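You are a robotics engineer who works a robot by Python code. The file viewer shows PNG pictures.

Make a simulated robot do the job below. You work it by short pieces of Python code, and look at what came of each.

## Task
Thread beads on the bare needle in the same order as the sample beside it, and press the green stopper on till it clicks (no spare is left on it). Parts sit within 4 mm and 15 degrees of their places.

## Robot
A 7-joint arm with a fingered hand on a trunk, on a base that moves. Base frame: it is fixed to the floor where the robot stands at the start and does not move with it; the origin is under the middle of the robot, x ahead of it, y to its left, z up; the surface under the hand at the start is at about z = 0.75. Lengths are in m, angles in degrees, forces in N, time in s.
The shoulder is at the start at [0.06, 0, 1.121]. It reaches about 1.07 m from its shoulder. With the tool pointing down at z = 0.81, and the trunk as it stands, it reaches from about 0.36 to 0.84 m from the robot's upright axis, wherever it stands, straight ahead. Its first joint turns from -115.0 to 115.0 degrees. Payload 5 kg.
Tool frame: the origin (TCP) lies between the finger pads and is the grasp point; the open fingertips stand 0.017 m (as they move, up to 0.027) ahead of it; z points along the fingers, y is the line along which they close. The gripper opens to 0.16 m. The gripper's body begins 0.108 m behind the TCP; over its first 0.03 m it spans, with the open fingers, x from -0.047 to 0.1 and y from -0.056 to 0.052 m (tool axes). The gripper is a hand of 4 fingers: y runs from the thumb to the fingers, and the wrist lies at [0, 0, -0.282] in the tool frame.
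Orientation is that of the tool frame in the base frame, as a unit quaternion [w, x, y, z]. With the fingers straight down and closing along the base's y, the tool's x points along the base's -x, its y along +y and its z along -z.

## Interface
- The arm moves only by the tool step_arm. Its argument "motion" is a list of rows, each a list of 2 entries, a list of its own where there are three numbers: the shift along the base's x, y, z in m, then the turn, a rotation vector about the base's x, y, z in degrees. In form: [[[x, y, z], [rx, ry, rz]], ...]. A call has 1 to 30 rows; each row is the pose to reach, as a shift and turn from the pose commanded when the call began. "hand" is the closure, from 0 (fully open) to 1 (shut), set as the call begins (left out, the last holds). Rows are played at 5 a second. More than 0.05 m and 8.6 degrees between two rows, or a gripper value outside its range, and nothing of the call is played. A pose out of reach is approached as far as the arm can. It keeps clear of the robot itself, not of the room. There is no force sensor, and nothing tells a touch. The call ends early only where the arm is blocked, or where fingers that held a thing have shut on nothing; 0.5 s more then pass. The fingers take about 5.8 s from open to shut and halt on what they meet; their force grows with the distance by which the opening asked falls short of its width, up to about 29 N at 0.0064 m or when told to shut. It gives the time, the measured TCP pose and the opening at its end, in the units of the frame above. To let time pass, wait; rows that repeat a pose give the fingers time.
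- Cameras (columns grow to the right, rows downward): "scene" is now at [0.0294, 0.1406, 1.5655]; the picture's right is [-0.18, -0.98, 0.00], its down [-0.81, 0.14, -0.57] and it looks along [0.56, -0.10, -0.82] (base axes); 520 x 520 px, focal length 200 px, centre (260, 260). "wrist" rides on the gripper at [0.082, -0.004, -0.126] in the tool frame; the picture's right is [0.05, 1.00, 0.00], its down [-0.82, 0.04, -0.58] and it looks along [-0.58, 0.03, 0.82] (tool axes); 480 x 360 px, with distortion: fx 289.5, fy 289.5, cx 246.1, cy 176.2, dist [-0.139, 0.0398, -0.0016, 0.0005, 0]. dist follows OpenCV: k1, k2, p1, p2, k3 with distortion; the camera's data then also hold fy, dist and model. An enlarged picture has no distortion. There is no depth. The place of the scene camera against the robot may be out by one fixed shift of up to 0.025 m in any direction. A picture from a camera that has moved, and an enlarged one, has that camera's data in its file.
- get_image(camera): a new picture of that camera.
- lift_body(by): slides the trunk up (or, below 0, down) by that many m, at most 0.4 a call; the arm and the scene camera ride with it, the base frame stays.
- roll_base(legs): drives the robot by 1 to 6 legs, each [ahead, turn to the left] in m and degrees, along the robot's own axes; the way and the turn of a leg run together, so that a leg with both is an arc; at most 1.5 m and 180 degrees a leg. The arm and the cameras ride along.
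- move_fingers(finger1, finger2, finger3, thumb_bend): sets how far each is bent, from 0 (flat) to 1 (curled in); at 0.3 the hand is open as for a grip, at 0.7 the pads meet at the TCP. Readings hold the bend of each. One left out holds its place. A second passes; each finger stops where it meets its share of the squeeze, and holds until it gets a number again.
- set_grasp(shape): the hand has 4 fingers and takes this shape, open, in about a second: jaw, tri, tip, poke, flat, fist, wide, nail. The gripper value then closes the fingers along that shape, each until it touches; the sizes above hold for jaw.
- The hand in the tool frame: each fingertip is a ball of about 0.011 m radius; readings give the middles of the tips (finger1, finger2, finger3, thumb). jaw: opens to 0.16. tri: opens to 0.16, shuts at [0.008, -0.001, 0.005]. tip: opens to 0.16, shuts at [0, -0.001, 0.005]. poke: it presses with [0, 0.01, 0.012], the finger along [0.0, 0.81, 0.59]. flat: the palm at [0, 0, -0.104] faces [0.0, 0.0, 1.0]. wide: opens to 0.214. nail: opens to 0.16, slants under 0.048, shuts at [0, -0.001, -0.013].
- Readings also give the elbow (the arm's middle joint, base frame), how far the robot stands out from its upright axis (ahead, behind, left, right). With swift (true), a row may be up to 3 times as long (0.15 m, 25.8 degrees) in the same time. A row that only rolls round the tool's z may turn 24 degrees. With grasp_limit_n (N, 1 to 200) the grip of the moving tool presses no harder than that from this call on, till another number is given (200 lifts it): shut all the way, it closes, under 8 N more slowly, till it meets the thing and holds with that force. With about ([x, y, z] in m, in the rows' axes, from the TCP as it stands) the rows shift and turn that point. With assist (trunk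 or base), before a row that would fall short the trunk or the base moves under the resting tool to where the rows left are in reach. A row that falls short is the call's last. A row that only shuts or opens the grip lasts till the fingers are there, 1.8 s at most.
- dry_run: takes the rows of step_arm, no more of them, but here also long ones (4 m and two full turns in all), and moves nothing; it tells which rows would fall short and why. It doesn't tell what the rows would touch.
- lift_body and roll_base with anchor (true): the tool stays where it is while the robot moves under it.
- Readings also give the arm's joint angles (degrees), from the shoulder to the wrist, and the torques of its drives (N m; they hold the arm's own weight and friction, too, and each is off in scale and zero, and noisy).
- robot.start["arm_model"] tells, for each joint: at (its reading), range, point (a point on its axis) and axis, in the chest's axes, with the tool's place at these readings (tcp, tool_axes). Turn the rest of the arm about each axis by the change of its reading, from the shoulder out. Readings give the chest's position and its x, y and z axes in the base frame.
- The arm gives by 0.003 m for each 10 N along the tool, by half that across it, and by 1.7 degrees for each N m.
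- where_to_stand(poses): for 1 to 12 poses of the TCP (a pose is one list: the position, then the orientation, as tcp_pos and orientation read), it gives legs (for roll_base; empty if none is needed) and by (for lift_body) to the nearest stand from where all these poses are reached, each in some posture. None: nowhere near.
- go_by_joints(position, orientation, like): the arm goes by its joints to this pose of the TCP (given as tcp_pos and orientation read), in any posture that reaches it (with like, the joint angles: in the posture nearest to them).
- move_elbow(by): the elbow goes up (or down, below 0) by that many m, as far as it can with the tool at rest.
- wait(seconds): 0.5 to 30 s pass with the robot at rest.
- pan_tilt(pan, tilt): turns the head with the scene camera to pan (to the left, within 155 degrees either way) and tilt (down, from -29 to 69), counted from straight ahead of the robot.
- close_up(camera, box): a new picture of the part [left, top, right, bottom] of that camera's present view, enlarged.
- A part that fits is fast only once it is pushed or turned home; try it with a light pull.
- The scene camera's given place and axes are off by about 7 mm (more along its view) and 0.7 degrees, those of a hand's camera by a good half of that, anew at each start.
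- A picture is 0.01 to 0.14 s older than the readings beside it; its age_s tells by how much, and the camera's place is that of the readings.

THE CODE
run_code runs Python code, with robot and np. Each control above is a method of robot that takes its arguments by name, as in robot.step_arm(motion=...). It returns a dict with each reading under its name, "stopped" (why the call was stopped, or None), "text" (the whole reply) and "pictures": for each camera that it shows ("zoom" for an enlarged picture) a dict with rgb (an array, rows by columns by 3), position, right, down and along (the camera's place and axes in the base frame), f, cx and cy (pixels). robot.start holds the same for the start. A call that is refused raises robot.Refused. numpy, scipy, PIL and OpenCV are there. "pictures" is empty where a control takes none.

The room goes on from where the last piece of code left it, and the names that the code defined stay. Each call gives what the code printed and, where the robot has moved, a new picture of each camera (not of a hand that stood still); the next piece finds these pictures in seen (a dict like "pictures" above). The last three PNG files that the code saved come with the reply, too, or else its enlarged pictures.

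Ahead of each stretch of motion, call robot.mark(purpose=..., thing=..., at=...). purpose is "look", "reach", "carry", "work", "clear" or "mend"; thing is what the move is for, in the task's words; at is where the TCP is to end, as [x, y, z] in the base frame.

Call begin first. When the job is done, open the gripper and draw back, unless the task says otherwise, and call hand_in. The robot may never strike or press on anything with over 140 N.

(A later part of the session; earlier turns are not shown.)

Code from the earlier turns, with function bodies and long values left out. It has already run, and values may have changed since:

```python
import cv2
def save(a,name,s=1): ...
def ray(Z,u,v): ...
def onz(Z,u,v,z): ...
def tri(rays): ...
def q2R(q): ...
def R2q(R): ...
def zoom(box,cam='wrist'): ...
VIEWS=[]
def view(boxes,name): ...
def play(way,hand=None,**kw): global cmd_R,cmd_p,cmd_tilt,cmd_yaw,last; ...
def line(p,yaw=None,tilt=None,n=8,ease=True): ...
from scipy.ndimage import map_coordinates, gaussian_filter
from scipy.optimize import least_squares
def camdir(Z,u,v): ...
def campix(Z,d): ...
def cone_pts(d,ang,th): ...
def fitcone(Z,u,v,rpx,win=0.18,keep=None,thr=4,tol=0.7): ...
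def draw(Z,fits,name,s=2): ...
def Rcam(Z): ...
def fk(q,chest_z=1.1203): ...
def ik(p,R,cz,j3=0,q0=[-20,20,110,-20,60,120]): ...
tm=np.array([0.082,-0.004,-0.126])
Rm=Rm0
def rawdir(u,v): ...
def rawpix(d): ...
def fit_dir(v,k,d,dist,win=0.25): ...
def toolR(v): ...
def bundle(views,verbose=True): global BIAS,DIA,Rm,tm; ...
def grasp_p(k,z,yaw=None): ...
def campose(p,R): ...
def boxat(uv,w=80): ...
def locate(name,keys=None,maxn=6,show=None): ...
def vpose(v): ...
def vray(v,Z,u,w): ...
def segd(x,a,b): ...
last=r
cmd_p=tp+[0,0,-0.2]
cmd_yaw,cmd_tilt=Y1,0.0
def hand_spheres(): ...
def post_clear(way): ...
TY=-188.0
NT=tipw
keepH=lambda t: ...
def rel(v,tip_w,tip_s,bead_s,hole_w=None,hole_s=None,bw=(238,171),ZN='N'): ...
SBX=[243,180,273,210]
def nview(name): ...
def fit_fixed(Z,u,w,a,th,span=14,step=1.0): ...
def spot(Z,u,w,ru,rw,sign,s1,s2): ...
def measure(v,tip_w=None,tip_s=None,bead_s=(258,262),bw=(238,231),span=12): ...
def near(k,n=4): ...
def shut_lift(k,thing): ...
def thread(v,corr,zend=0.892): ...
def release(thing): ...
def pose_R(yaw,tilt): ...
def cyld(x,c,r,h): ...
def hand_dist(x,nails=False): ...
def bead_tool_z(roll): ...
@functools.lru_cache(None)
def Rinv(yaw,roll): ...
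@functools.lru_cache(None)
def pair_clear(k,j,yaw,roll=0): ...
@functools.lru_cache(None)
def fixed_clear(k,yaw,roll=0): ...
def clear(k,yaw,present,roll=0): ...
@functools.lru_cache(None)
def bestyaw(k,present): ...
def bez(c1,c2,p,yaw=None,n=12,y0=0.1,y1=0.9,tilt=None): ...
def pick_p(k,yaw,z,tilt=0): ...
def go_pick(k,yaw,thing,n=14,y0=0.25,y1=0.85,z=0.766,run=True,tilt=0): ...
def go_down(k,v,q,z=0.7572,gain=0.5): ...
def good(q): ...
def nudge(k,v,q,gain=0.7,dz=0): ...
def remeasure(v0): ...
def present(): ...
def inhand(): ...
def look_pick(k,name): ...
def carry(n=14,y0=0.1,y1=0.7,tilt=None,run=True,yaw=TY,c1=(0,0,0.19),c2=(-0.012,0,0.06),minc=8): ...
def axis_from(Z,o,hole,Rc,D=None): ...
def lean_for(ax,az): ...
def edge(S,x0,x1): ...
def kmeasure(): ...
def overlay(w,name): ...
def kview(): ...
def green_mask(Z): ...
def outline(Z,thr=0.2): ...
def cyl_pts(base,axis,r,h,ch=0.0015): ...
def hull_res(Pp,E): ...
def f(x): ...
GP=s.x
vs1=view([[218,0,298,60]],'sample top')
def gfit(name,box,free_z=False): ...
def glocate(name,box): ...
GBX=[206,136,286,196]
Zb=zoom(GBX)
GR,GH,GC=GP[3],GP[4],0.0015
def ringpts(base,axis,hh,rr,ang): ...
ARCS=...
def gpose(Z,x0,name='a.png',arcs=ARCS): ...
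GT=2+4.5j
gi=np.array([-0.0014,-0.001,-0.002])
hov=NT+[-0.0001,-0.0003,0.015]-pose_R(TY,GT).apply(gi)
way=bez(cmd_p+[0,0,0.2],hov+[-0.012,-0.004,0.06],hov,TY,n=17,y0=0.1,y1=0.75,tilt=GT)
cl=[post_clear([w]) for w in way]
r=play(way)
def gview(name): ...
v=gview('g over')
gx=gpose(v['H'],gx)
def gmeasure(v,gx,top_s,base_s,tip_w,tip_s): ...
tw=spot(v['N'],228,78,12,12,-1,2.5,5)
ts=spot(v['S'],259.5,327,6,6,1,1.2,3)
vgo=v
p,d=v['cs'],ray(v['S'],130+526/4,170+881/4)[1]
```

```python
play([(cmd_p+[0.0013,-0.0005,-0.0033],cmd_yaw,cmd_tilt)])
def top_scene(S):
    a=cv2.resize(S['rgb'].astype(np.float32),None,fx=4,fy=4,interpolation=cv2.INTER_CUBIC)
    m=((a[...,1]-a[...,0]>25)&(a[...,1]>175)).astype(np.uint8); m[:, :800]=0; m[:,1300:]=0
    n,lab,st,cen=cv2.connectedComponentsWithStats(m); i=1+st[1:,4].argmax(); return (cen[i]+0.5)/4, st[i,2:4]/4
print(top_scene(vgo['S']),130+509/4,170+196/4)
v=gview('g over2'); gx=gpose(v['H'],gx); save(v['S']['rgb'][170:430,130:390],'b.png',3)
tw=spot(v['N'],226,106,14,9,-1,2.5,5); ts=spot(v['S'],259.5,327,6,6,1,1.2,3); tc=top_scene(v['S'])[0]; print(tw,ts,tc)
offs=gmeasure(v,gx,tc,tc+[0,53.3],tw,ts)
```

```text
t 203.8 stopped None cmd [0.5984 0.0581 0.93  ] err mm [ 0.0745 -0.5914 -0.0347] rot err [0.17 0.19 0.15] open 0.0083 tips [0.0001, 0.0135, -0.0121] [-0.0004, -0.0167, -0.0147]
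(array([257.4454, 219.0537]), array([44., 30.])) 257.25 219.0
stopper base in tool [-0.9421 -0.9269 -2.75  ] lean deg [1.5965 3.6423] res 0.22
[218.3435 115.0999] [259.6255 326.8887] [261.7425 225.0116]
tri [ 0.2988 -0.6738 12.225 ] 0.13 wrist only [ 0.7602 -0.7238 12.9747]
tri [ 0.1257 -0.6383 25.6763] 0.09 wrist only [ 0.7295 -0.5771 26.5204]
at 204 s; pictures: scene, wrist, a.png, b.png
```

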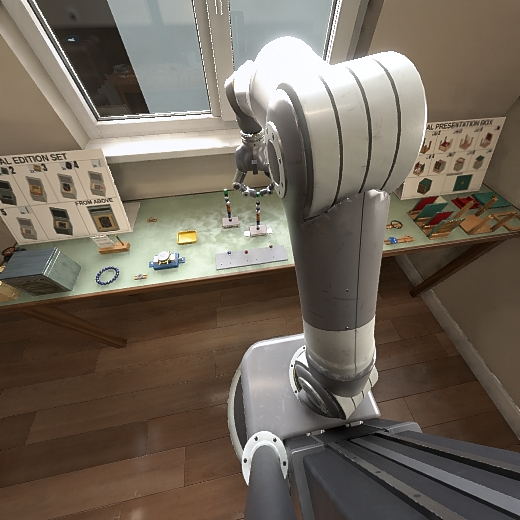

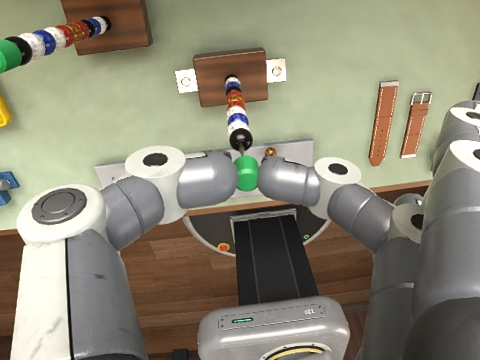

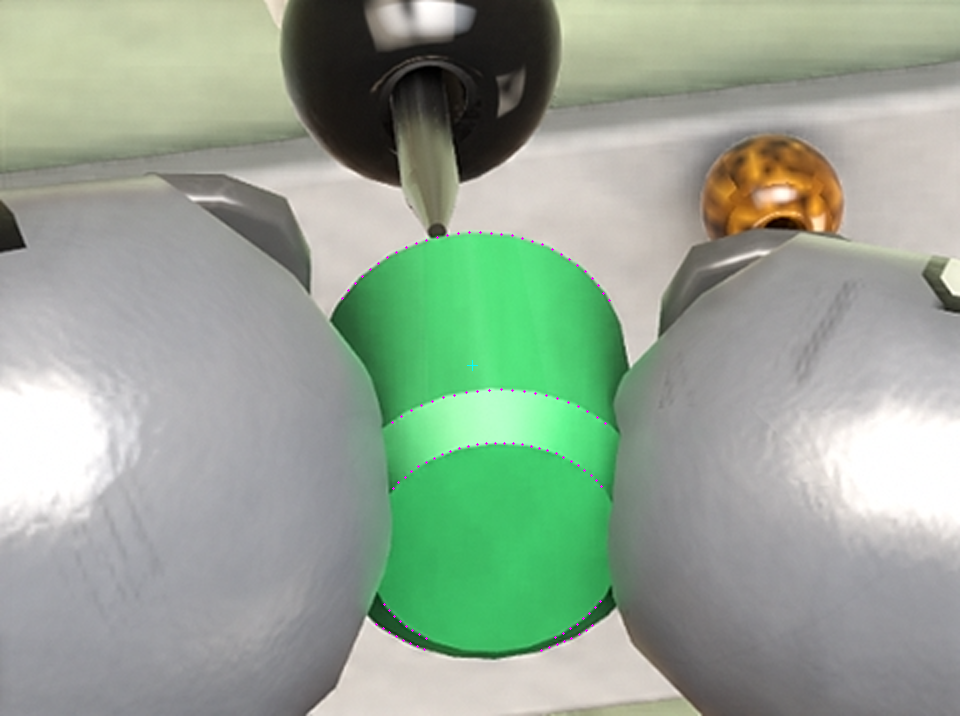

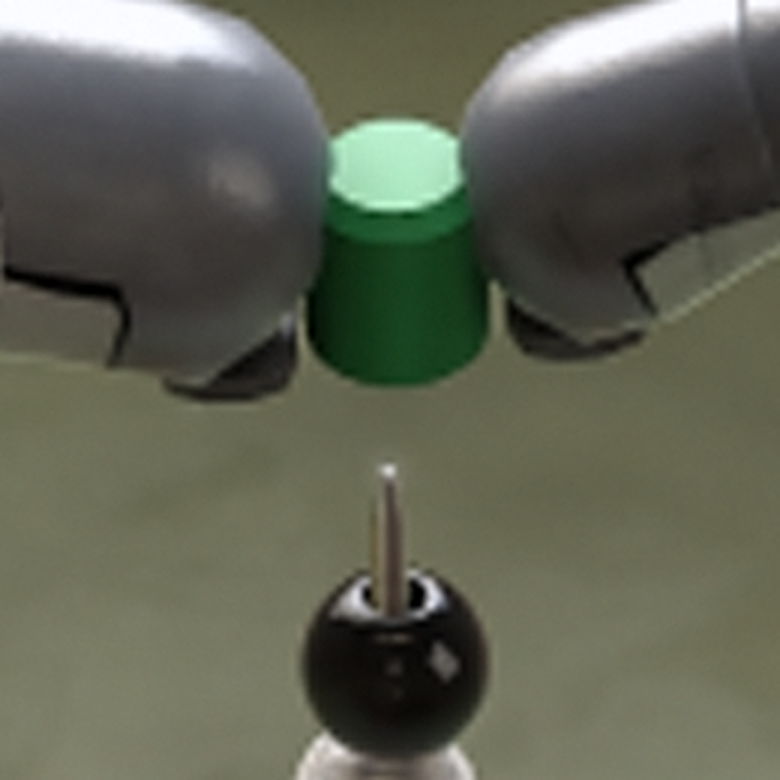

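```python
p0=cmd_p+[-0.0002,0.0003,0]
r=play([(p0+[0,0,-dz],cmd_yaw,cmd_tilt) for dz in (0.005,0.009,0.0125,0.0155)])
CS=v['cs']
def gcheck(name):
    global gx
    v=gview(name); gx=gpose(v['H'],gx); save(v['S']['rgb'][200:460,130:390],'b.png',3)
    tc,sz=top_scene(v['S']); d=ray(v['S'],*tc)[1]; X=CS+d*(NT[0]-CS[0])/d[0]; print('top px',tc,sz,'top at',X,'base z',X[2]-GH,'torques',last['joint torques']); return v
v=gcheck('g in')
```

```text
t 204.9 stopped None cmd [0.5982 0.0584 0.9145] err mm [ 0.5745  0.1086 -0.0347] rot err [0.16 0.07 0.05] open 0.0084 tips [0.0001, 0.0135, -0.0121] [-0.0004, -0.0167, -0.0147]
stopper base in tool [-0.8856 -0.8992 -2.8793] lean deg [1.5979 3.3469] res 0.23
top px [254.4776 282.2397] [41.5 30.5] top at [0.5959 0.0613 0.932 ] base z 0.9185012837492982 torques [0.44, -22.08, -3.25, -11.91, 0.01, -0.32, -0.16]
at 205 s; pictures: scene, wrist, a.png, b.png
```

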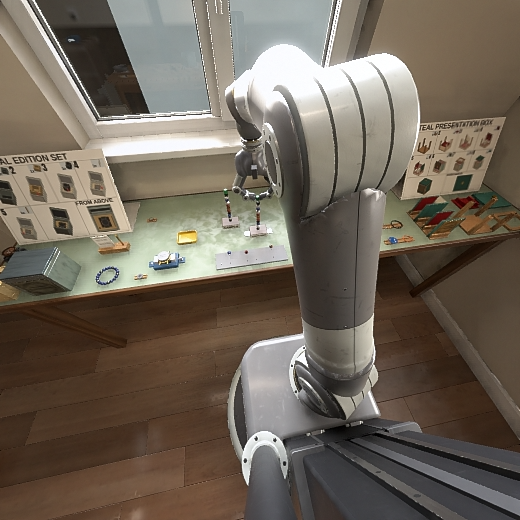

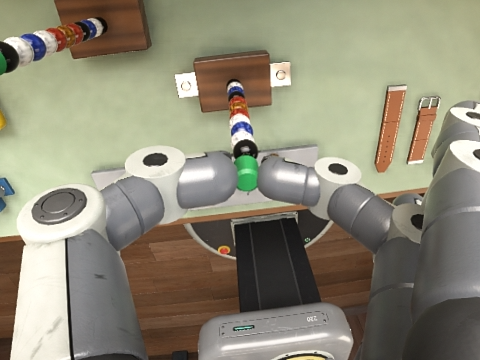

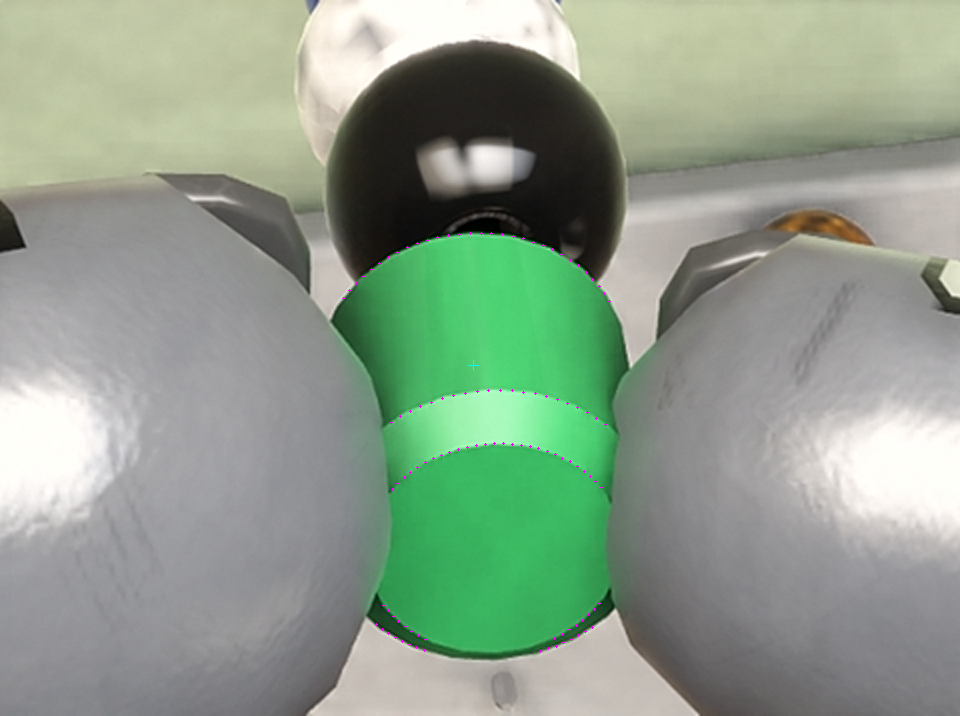

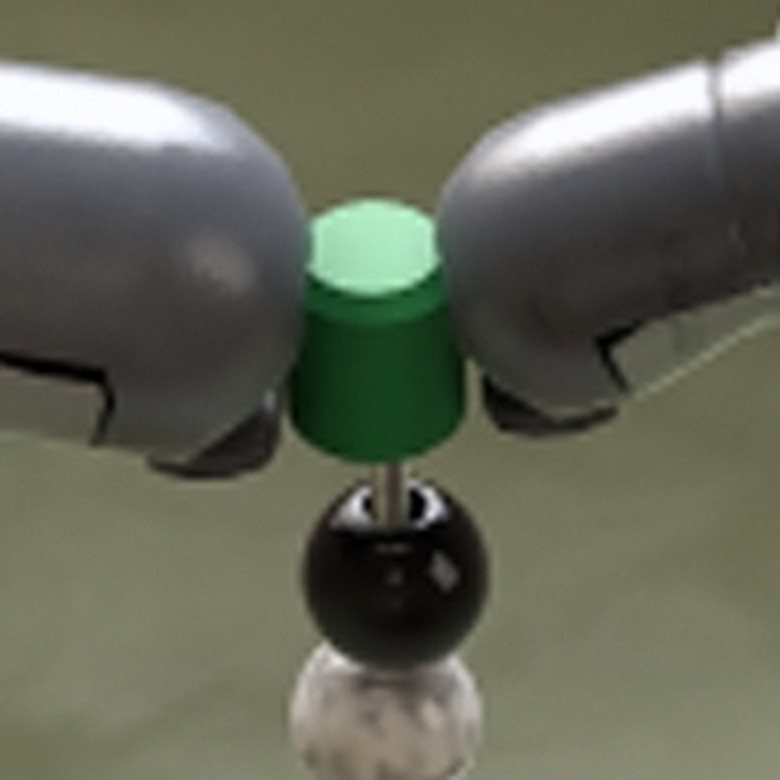

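```python
v2g=[x for x in VIEWS if x['name']=='g over2'][0]
c,Rc=campose(v2g['p'],toolR(v2g)); dt=Rc.apply(camdir(v2g['N'],*tw)); cw=NT-dt*((NT-c)@dt)
ob=fitcone(v2g['H'],210,23,69,win=0.12,keep=lambda t:((t>0)&(t<65))|((t>105)&(t<180)))
os_=fitcone(v2g['S'],130+396/3,170+662/3,31,win=0.15,keep=lambda t:(t<50)|((t>130)&(t<225))|(t>315),thr=2)
TB,e=tri([(cw,Rc.apply(ob['d'])),(CS,Rcam(v2g['S'])@os_['d'])]); print('top bead',(TB-NT)*1000,e,ob['n'],os_['n'])
def gtri(v,buv):
    ob=fitcone(v['H'],*buv,76,win=0.15,keep=lambda t:(t>175)|(t<5),thr=2); c,Rc=campose(v['p'],toolR(v)); dt=Rc.apply(ob['d']); cw=TB-dt*((TB-c)@dt)
    ax=np.array([gx[3],gx[4],-1.]);ax/=np.linalg.norm(ax); d=toolR(v).apply(gx[:3]+ax*GH-tm)
    X,e=tri([(cw,d/np.linalg.norm(d)),(CS,ray(v['S'],*top_scene(v['S'])[0])[1])]); Xb=X-toolR(v).apply(ax)*GH
    print(ob['uv'],ob['n'],'top',(X-NT)*1000,'base',(Xb-NT)*1000,round(e[0]*2000,2)); return Xb-NT
off=gtri(v,(238,95))
```

```text
top bead [  0.2265  -0.3914 -17.5428] [np.float64(5.0952894855242867e-05), np.float64(3.6616353066845443e-05)] 41 62
[237.7383  95.3626] 60 top [ 0.487   1.0511 11.4662] base [ 0.5242  0.7972 -2.0779] 0.2
at 205 s; pictures: none, as the robot has not moved
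```

```python
robot.mark(purpose='work',thing='green stopper',at=[cmd_p[0],cmd_p[1],0.906])
p0=cmd_p+[-0.0004,-0.0006,0]
r=play([(p0+[0,0,-dz],cmd_yaw,cmd_tilt) for dz in (0.002,0.004)])
v=gcheck('g in2'); off=gtri(v,(236,118))
```

```text
t 205.6 stopped None cmd [0.5978 0.0578 0.9105] err mm [0.5745 0.9086 1.3653] rot err [0.16 0.07 0.05] open 0.0084 tips [0.0001, 0.0135, -0.0121] [-0.0004, -0.0167, -0.0147]
stopper base in tool [-0.8554 -0.9132 -2.8752] lean deg [1.462  3.4238] res 0.22
top px [259.8074 300.5579] [41.25 30.  ] top at [0.5959 0.0602 0.9272] base z 0.9136612345387151 torques [0.06, -21.96, -3.0, -11.84, -0.07, -0.31, -0.16]
[229.923  115.0351] 60 top [-0.1958  0.041   7.1609] base [-0.1231 -0.1877 -6.3835] 0.17
at 206 s; pictures: scene, wrist, a.png, b.png
```

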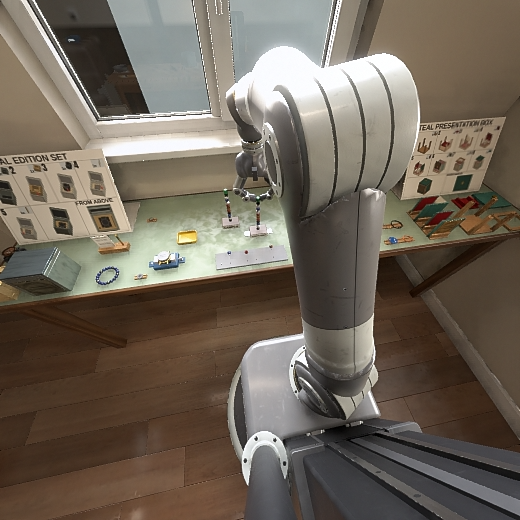

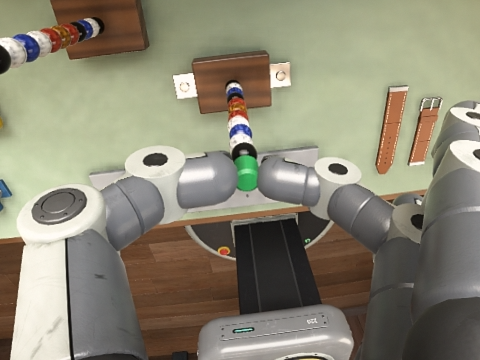

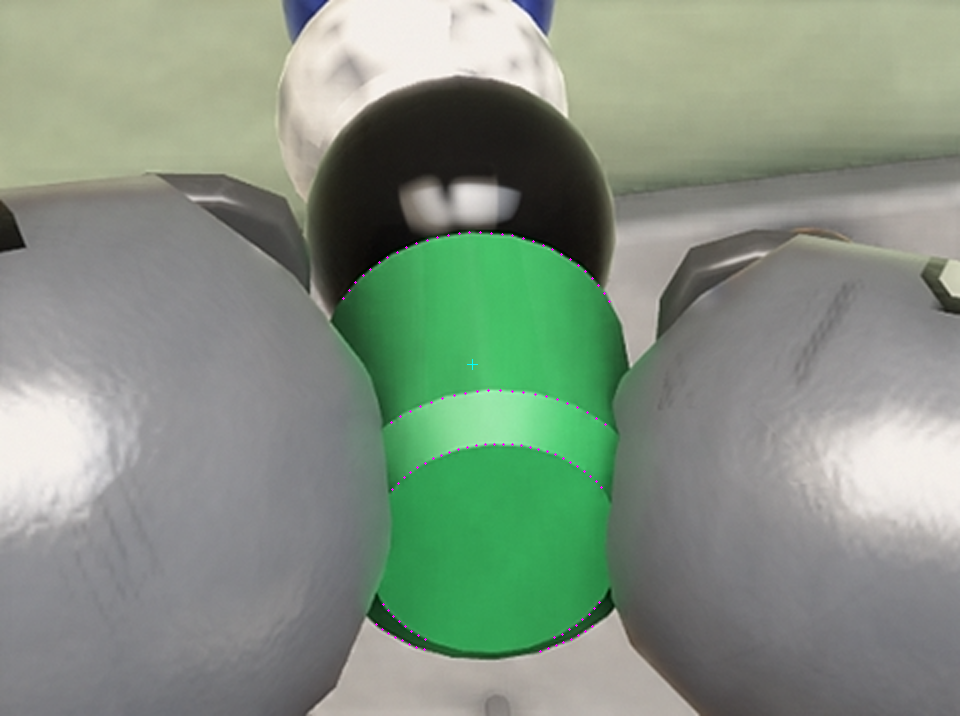

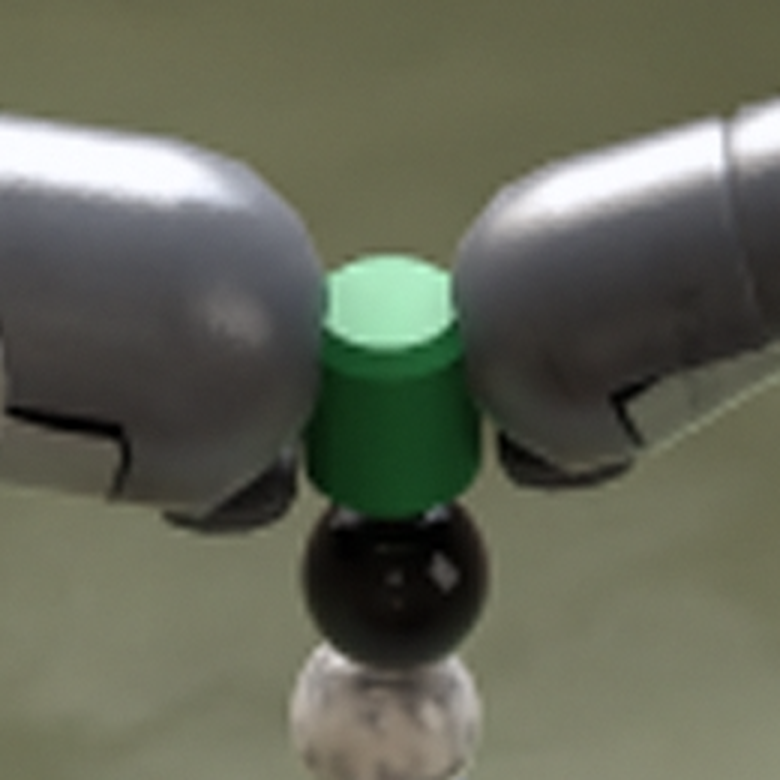

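```python
p0=cmd_p.copy()
r=play([(p0+[0,0,-dz],cmd_yaw,cmd_tilt) for dz in (0.001,0.0025,0.004,0.0055)],hand=1.0,grasp_limit_n=12)
v=gcheck('g press'); off=gtri(v,(232,138))
```

```text
t 206.7 stopped None cmd [0.5978 0.0578 0.905 ] err mm [-0.6255  1.3086  2.4653] rot err [ 0.15 -0.04  0.16] open 0.0077 tips [0.0, 0.0126, -0.0122] [-0.0004, -0.0167, -0.0147]
stopper base in tool [-0.6738 -0.9909 -4.2932] lean deg [2.0314 4.2902] res 0.23
top px [259.5621 311.1468] [39.25 30.  ] top at [0.5959 0.0603 0.9247] base z 0.9111377041265931 torques [0.41, -19.43, -2.91, -9.54, 0.0, 0.15, -0.21]
[233.2279 135.345 ] 52 top [-0.1042  0.0777  4.5662] base [-0.1074  0.047  -8.9803] 0.08
at 207 s; pictures: scene, wrist, a.png, b.png
```

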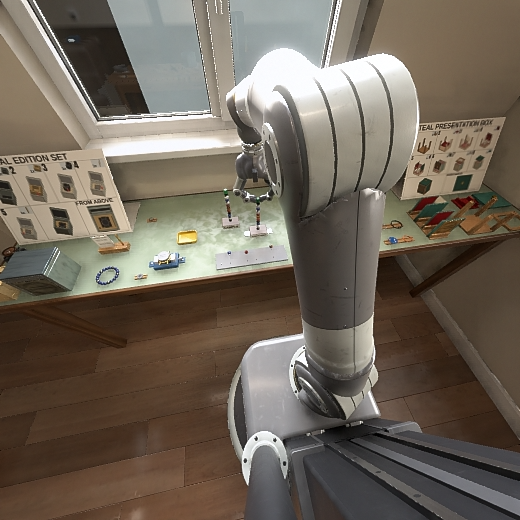

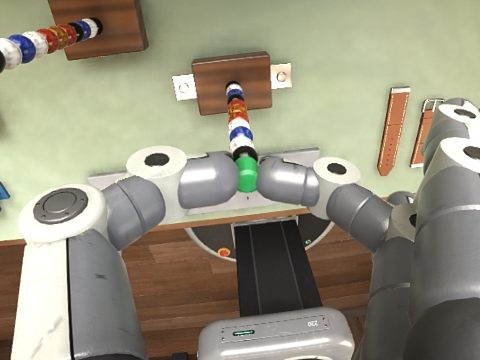

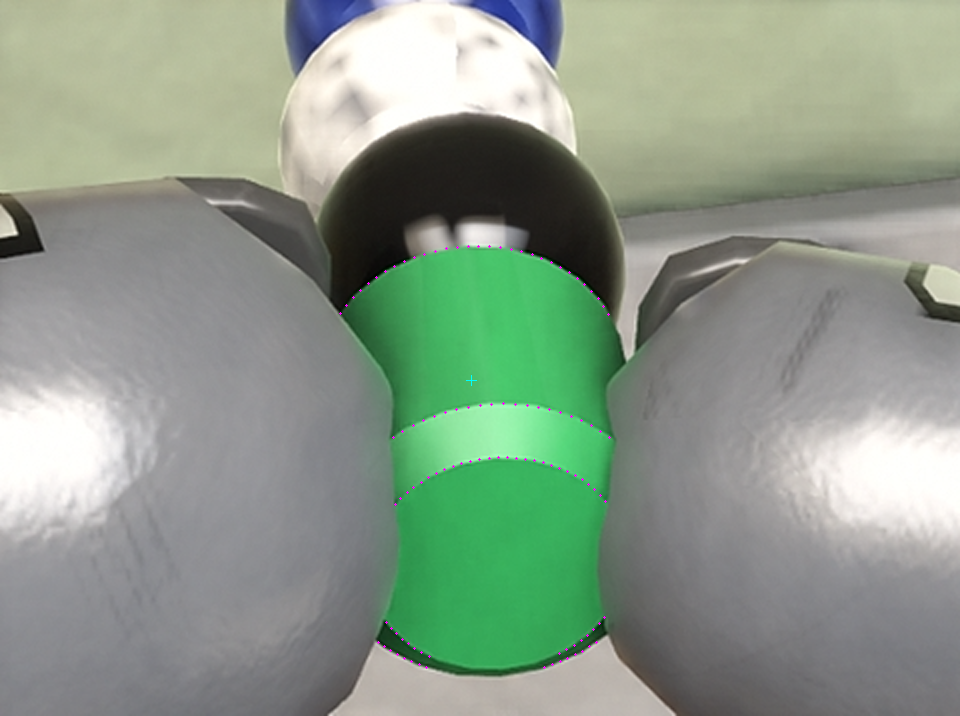

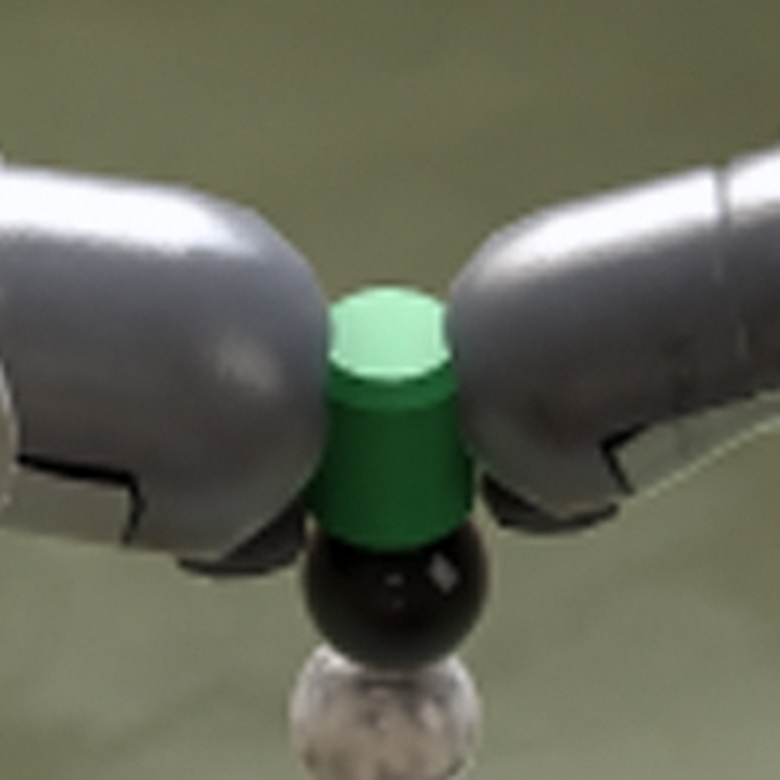

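```python
Zs=vs1['Z'][0]; ob=fitcone(Zs,212,176,50,win=0.15,keep=lambda t:(t<200)|(t>345),thr=2)
c,Rc=vpose(vs1); Dd=DIA/2/np.sin(ob['a']-BIAS[0]/Zs['f']); SB=c+Rc.apply(ob['d'])*Dd; print('sample top bead',SB,ob['n'])
E=outline(Zs); E=E[E[:,1]>3]
s=least_squares(lambda x:hull_res(campix(Zs,Rc.inv().apply(cyl_pts(SB+[0,0,x[0]],np.array([0,0,1.]),x[1],x[2])-c)),E),[0.007,0.0065,0.0135],x_scale=0.001,loss='soft_l1')
print('base over bead centre, r, h',s.x*1000,np.median(np.abs(s.fun)))
Pp=campix(Zs,Rc.inv().apply(cyl_pts(SB+[0,0,s.x[0]],np.array([0,0,1.]),s.x[1],s.x[2])-c)); draw(Zs,[ob,{'uv':Pp[-72:].mean(0),'E':Pp[::2]}],'a.png')
SS=zoom([212,180,272,240],'scene'); save(SS['rgb'],'b.png',2)
```

```text
sample top bead [0.6632 0.1648 0.9038] 60
base over bead centre, r, h [ 6.7641  6.3641 13.8406] 0.9562192151958868
at 207 s; pictures: a.png, b.png
```

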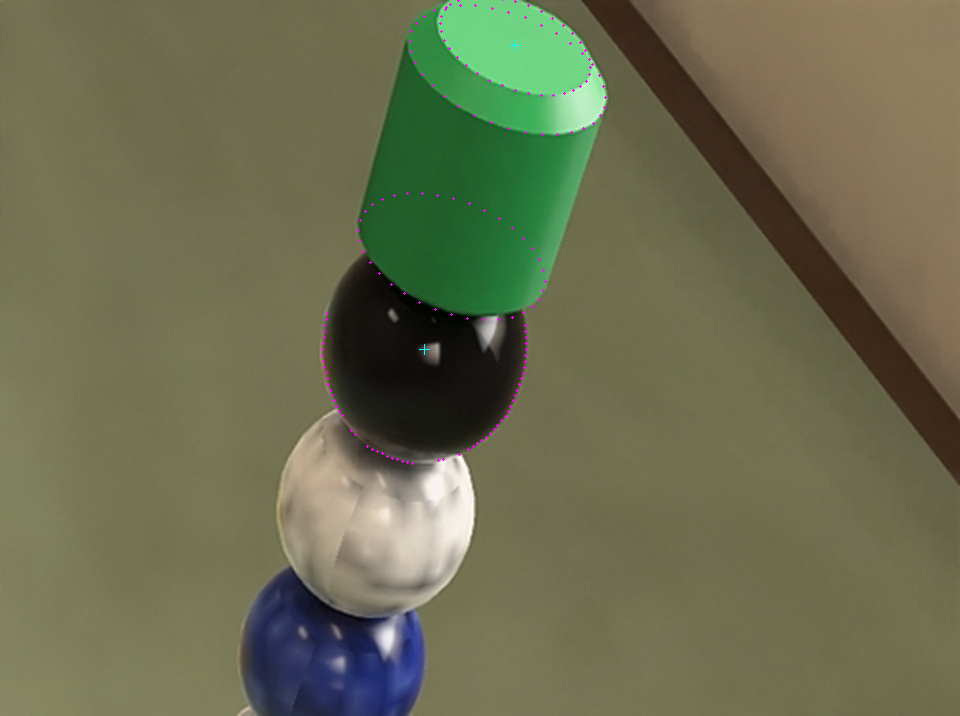

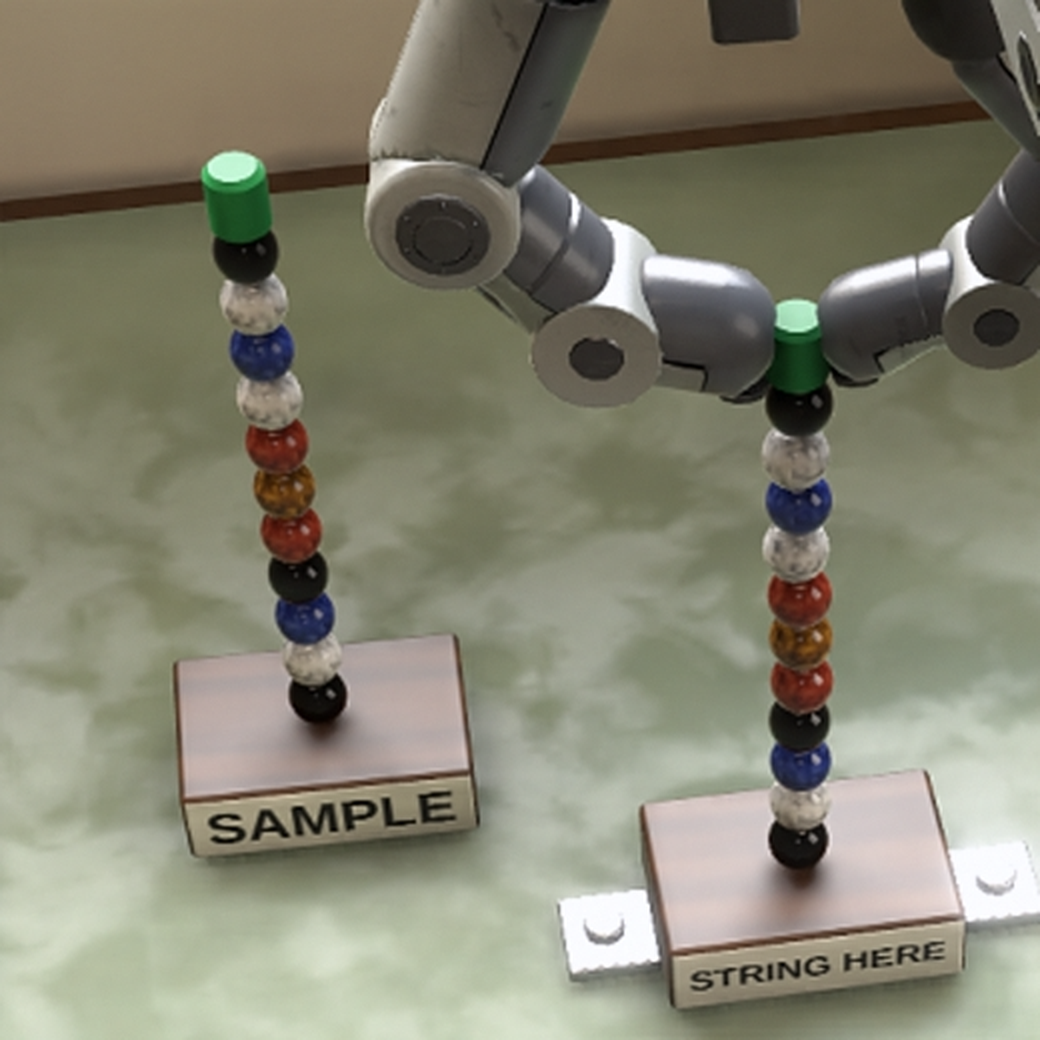

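```python
p0=cmd_p.copy()
r=play([(p0+[0,0,-dz],cmd_yaw,cmd_tilt) for dz in (0.001,0.002,0.003)],hand=1.0,grasp_limit_n=20)
v=gcheck('g press2'); off=gtri(v,(232,146))
```

```text
t 207.4 stopped None cmd [0.5978 0.0578 0.902 ] err mm [1.0745 0.1086 4.2653] rot err [ 0.16 -0.05  0.05] open 0.0078 tips [0.0, 0.0126, -0.0122] [0.0001, -0.0159, -0.015]
stopper base in tool [-0.6921 -0.6991 -5.3996] lean deg [2.1131 4.2601] res 0.24
top px [259.2352 311.2309] [37.5 30. ] top at [0.5959 0.0603 0.9248] base z 0.9112576329631245 torques [0.89, -17.45, -2.56, -8.14, 0.08, 0.3, -0.25]
[236.635  142.6579] 50 top [-0.0791  0.1095  4.6668] base [-0.0894  0.0859 -8.8797] 0.01
at 207 s; pictures: scene, wrist, a.png, b.png
```

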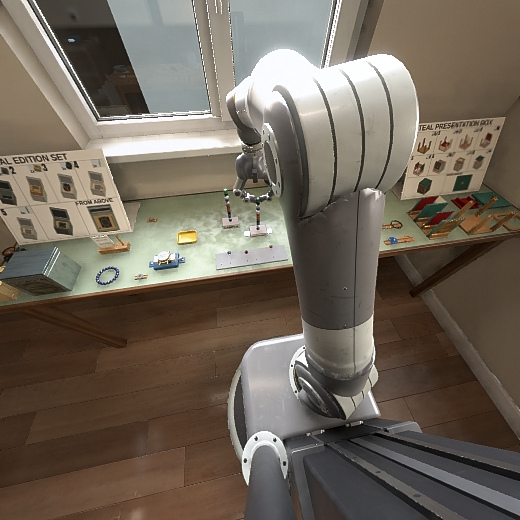

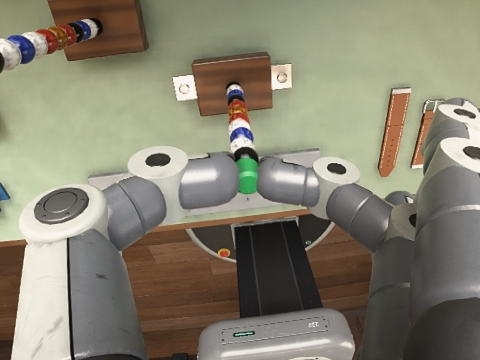

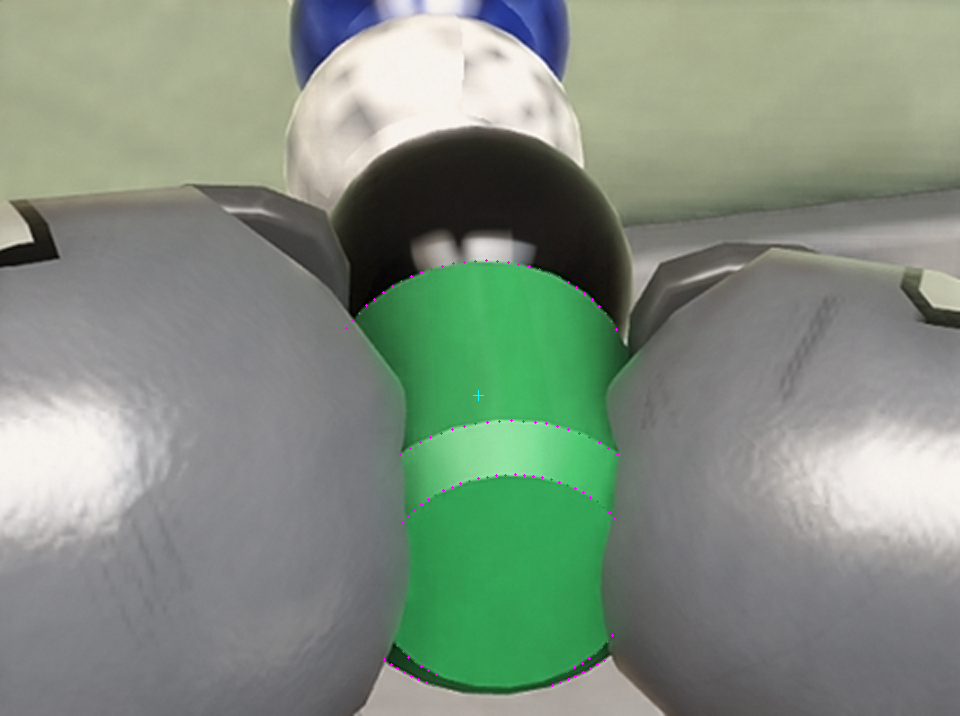

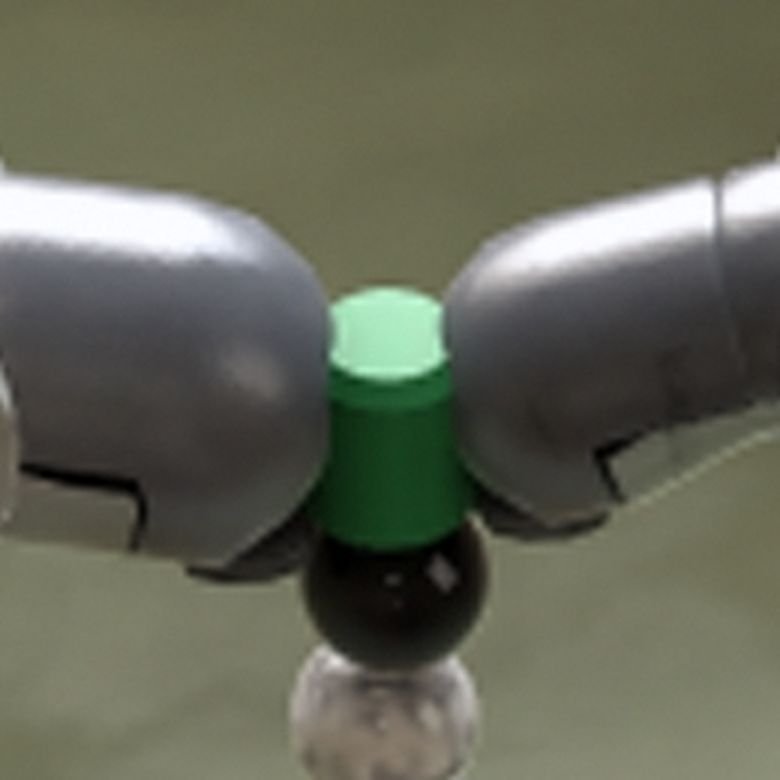

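```python
def sray(Z,u,w): return CS,ray(Z,u,w)[1]
def sball(Z,u,w,r,keep):
    o=fitcone(Z,u,w,r,win=0.25,keep=keep,thr=2,tol=0.5); return Rcam(Z)@o['d'],o
Za=zoom([218,209,246,237],'scene'); Zb=zoom([212,180,240,208],'scene'); Zc=zoom([244,214,272,242],'scene')
def conv(Zs_,u,w,Zt): return campix(Zt,camdir(Zs_,u,w))
low=lambda t:(t<215)|(t>325)
d,oa=sball(Za,*conv(SS,318/2,697/2,Za),14.5*Za['f']/SS['f'],low); d2,oc=sball(Zc,*conv(SS,798/2,840/2,Zc),15*Zc['f']/SS['f'],low)
zb=0.7767; sb=CS+d*(zb-CS[2])/d[2]; print('sample bottom bead',sb,'ours',CS+d2*(zb-CS[2])/d2[2])
def face(S):
    a=cv2.resize(S['rgb'].astype(np.float32),None,fx=4,fy=4,interpolation=cv2.INTER_CUBIC); g=a[...,1]*(a[...,1]-a[...,0]>25)
    m=((a[...,1]-a[...,0]>25)&(a[...,0]>0.75*np.median(a[...,0][g>0.93*g.max()]))&(g>0.8*g.max())).astype(np.uint8)
    n,lab,st,cen=cv2.connectedComponentsWithStats(m); i=1+st[1:,4].argmax(); return (cen[i]+0.5)/4, st[i,2:4]/4
tc,sz=face(Zb); d=ray(Zb,*tc)[1]; print('sample top',CS+d*(sb[0]-CS[0])/d[0],sz)
d,ob=sball(Zb,*conv(SS,245/2,254/2,Zb),16.5*Zb['f']/SS['f'],lambda t:(t<55)|((t>125)&(t<205))|(t>335)); print('sample top bead',CS+d*(sb[0]-CS[0])/d[0])
save(np.hstack([draw(Za,[oa],None,1),draw(Zb,[ob,{'uv':tc,'E':[]}],None,1),draw(Zc,[oc],None,1)]),'a.png')
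```

```text
sample bottom bead [0.6635 0.1666 0.7767] ours [0.5966 0.0611 0.7767]
sample top [0.6635 0.1662 0.9243] [46.25 26.75]
sample top bead [0.6635 0.1663 0.9037]
at 207 s; pictures: a.png
```

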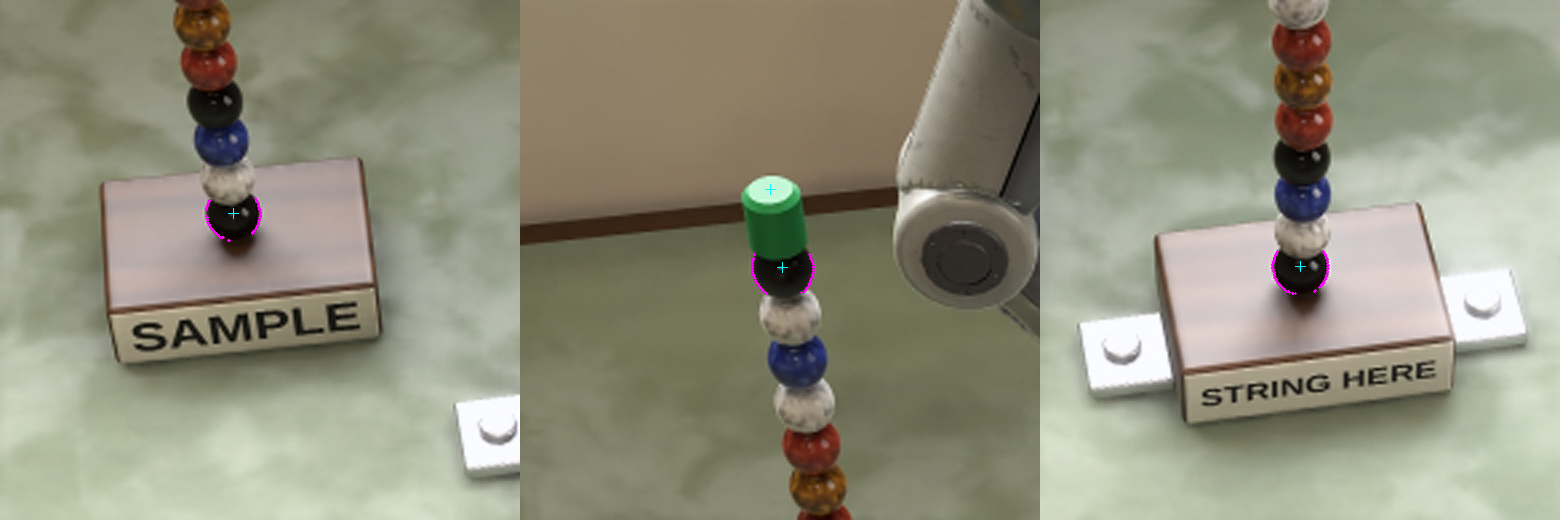

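```python
robot.mark(purpose='work',thing='green stopper',at=[cmd_p[0],cmd_p[1],0.9095])
p0=cmd_p.copy()
r=play([(p0+[0,0,dz],cmd_yaw,cmd_tilt) for dz in (0.003,0.0055,0.0075)],hand=1.0,grasp_limit_n=8)
v=gcheck('g pull'); off=gtri(v,(232,126))
```

```text
t 208.2 stopped None cmd [0.5978 0.0578 0.9095] err mm [-1.1255  0.8086 -1.0347] rot err [0.17 0.19 0.15] open 0.0066 tips [0.0004, 0.0129, -0.0126] [0.0005, -0.0174, -0.0137]
stopper base in tool [ 0.984  -0.6562 -6.4065] lean deg [-2.9007  3.2599] res 1.14
top px [259.2353 310.4847] [38.   29.75] top at [0.5959 0.0603 0.9245] base z 0.9109147910107575 torques [0.1, -22.16, -2.79, -11.97, 0.12, 0.37, -0.27]
[233.3149 122.5075] 56 top [-1.765   0.2554  5.663 ] base [-0.711  -0.152  -7.8363] 0.13
at 208 s; pictures: scene, wrist, a.png, b.png
```

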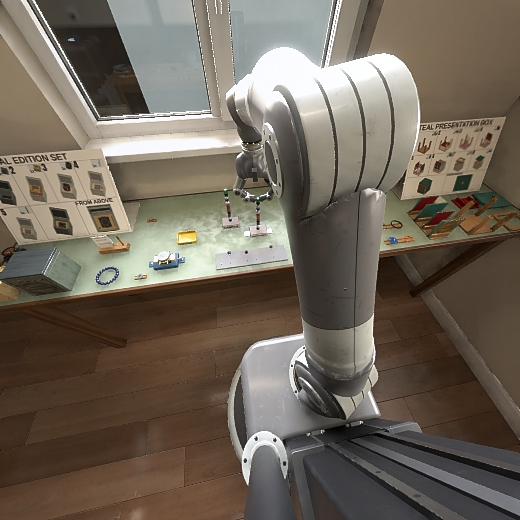

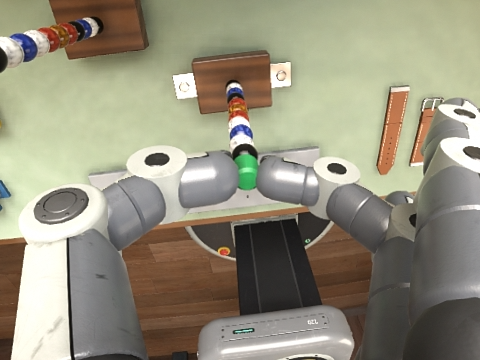

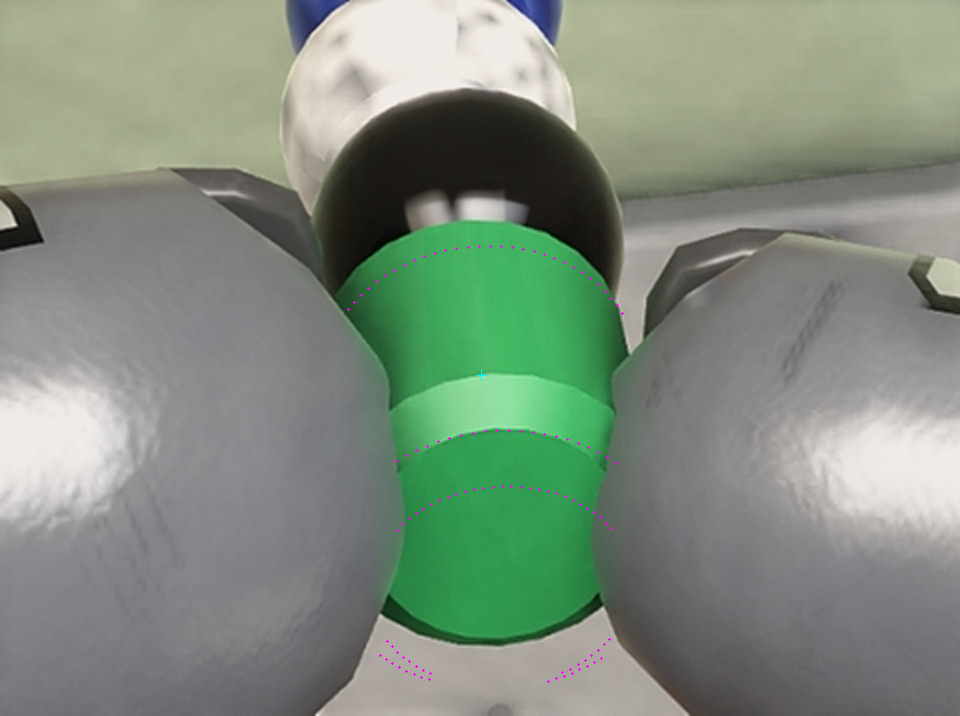

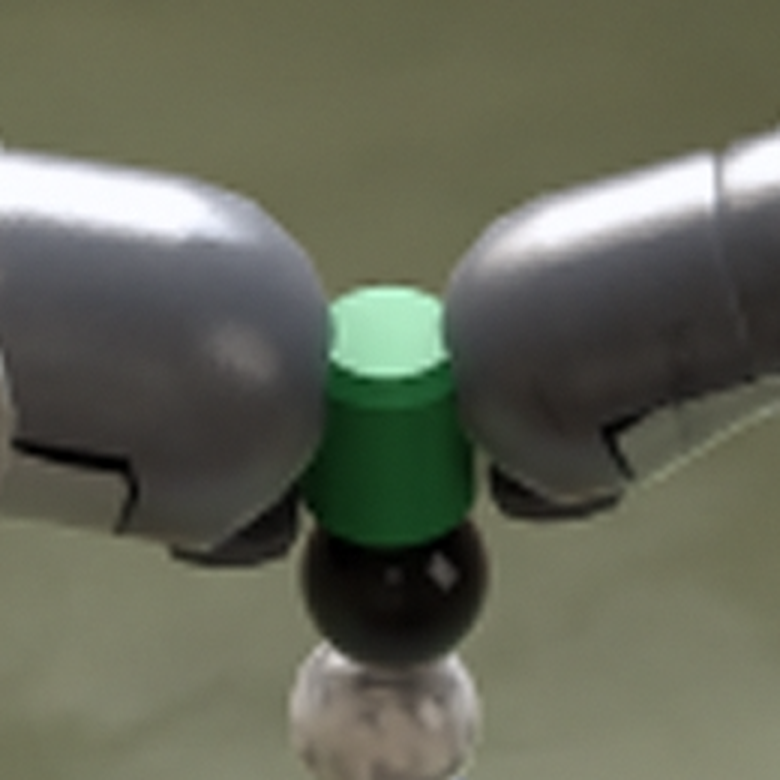

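```python
p0=cmd_p.copy()
r=play([(p0+[0,0,dz],cmd_yaw,cmd_tilt) for dz in (0.0015,0.003)])
gx=np.array([-0.0008,-0.0009,-0.0003,0.035,0.075])
v=gcheck('g pull2')
```

```text
t 209.0 stopped None cmd [0.5978 0.0578 0.9125] err mm [ 1.0745  1.4086 -0.9347] rot err [0.06 0.19 0.04] open 0.0061 tips [0.0004, 0.0129, -0.0126] [-0.0001, -0.017, -0.0131]
stopper base in tool [-1.0913 -1.3331  0.4389] lean deg [1.8647 4.2622] res 0.24
top px [259.9123 310.5318] [37.5 29.5] top at [0.5959 0.0602 0.9245] base z 0.9109567709390803 torques [-0.04, -24.43, -3.56, -13.95, -0.15, -0.49, -0.16]
at 209 s; pictures: scene, wrist, a.png, b.png
```

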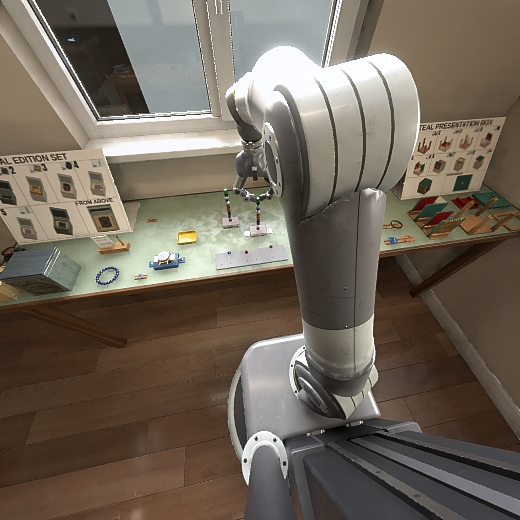

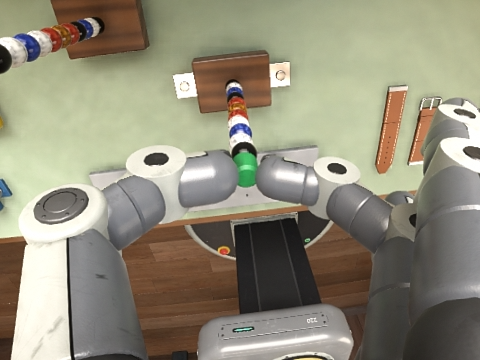

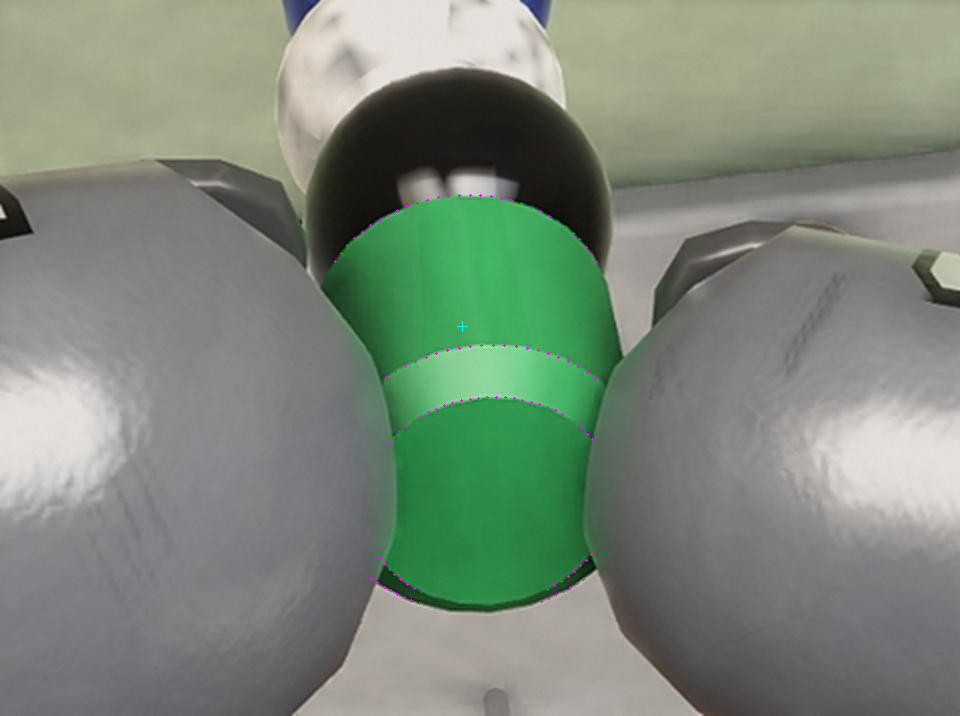

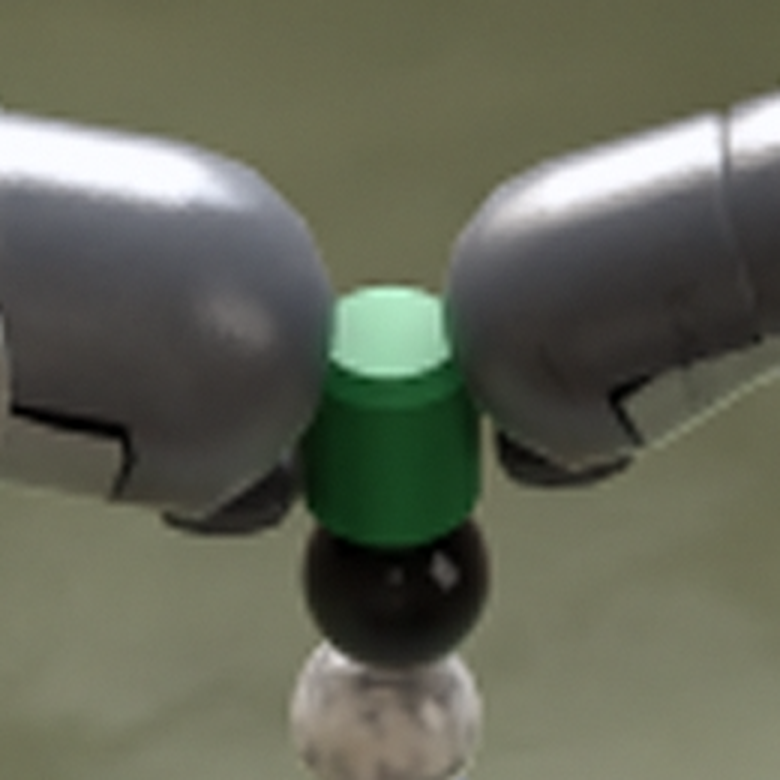

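```python
robot.mark(purpose='clear',thing='green stopper',at=[0.54,0.03,1.02])
play(line(cmd_p,n=1),hand=0.88)
way=bez(cmd_p+[0,0,0.06],[0.57,0.045,1.01],[0.54,0.03,1.02],TY,n=9,y0=0.2,y1=0.9,tilt=0)
print([post_clear([w]) for w in way])
r=play(way,hand=0.6,grasp_limit_n=200)
F1=zoom([208,182,294,272],'scene'); save(F1['rgb'],'a.png',2)
F2=zoom([212,180,272,240],'scene'); save(F2['rgb'],'b.png',2)
print(top_scene(zoom(SBX,'scene')))
```

```text
t 210.5 stopped None cmd [0.5978 0.0578 0.9125] err mm [-0.1255  0.4086  1.3653] rot err [0.05 0.07 0.04] open 0.0192 tips [0.0, 0.02, -0.0119] [0.0, -0.0233, -0.0124]
[[4, 55], [12, 60], [26, 70], [44, 85], [62, 104], [79, 124], [93, 141], [103, 154], [107, 160]]
t 212.8 stopped None cmd [0.54 0.03 1.02] err mm [ 1.4 -1.2  2.6] rot err [-0.23  0.02 -0.15] open 0.0637 tips [0.0001, 0.0433, -0.0006] [0.0004, -0.0441, -0.0023]
(array([260.3556, 311.7484]), array([59.75, 30.5 ]))
at 213 s; pictures: scene, wrist, a.png, b.png
```

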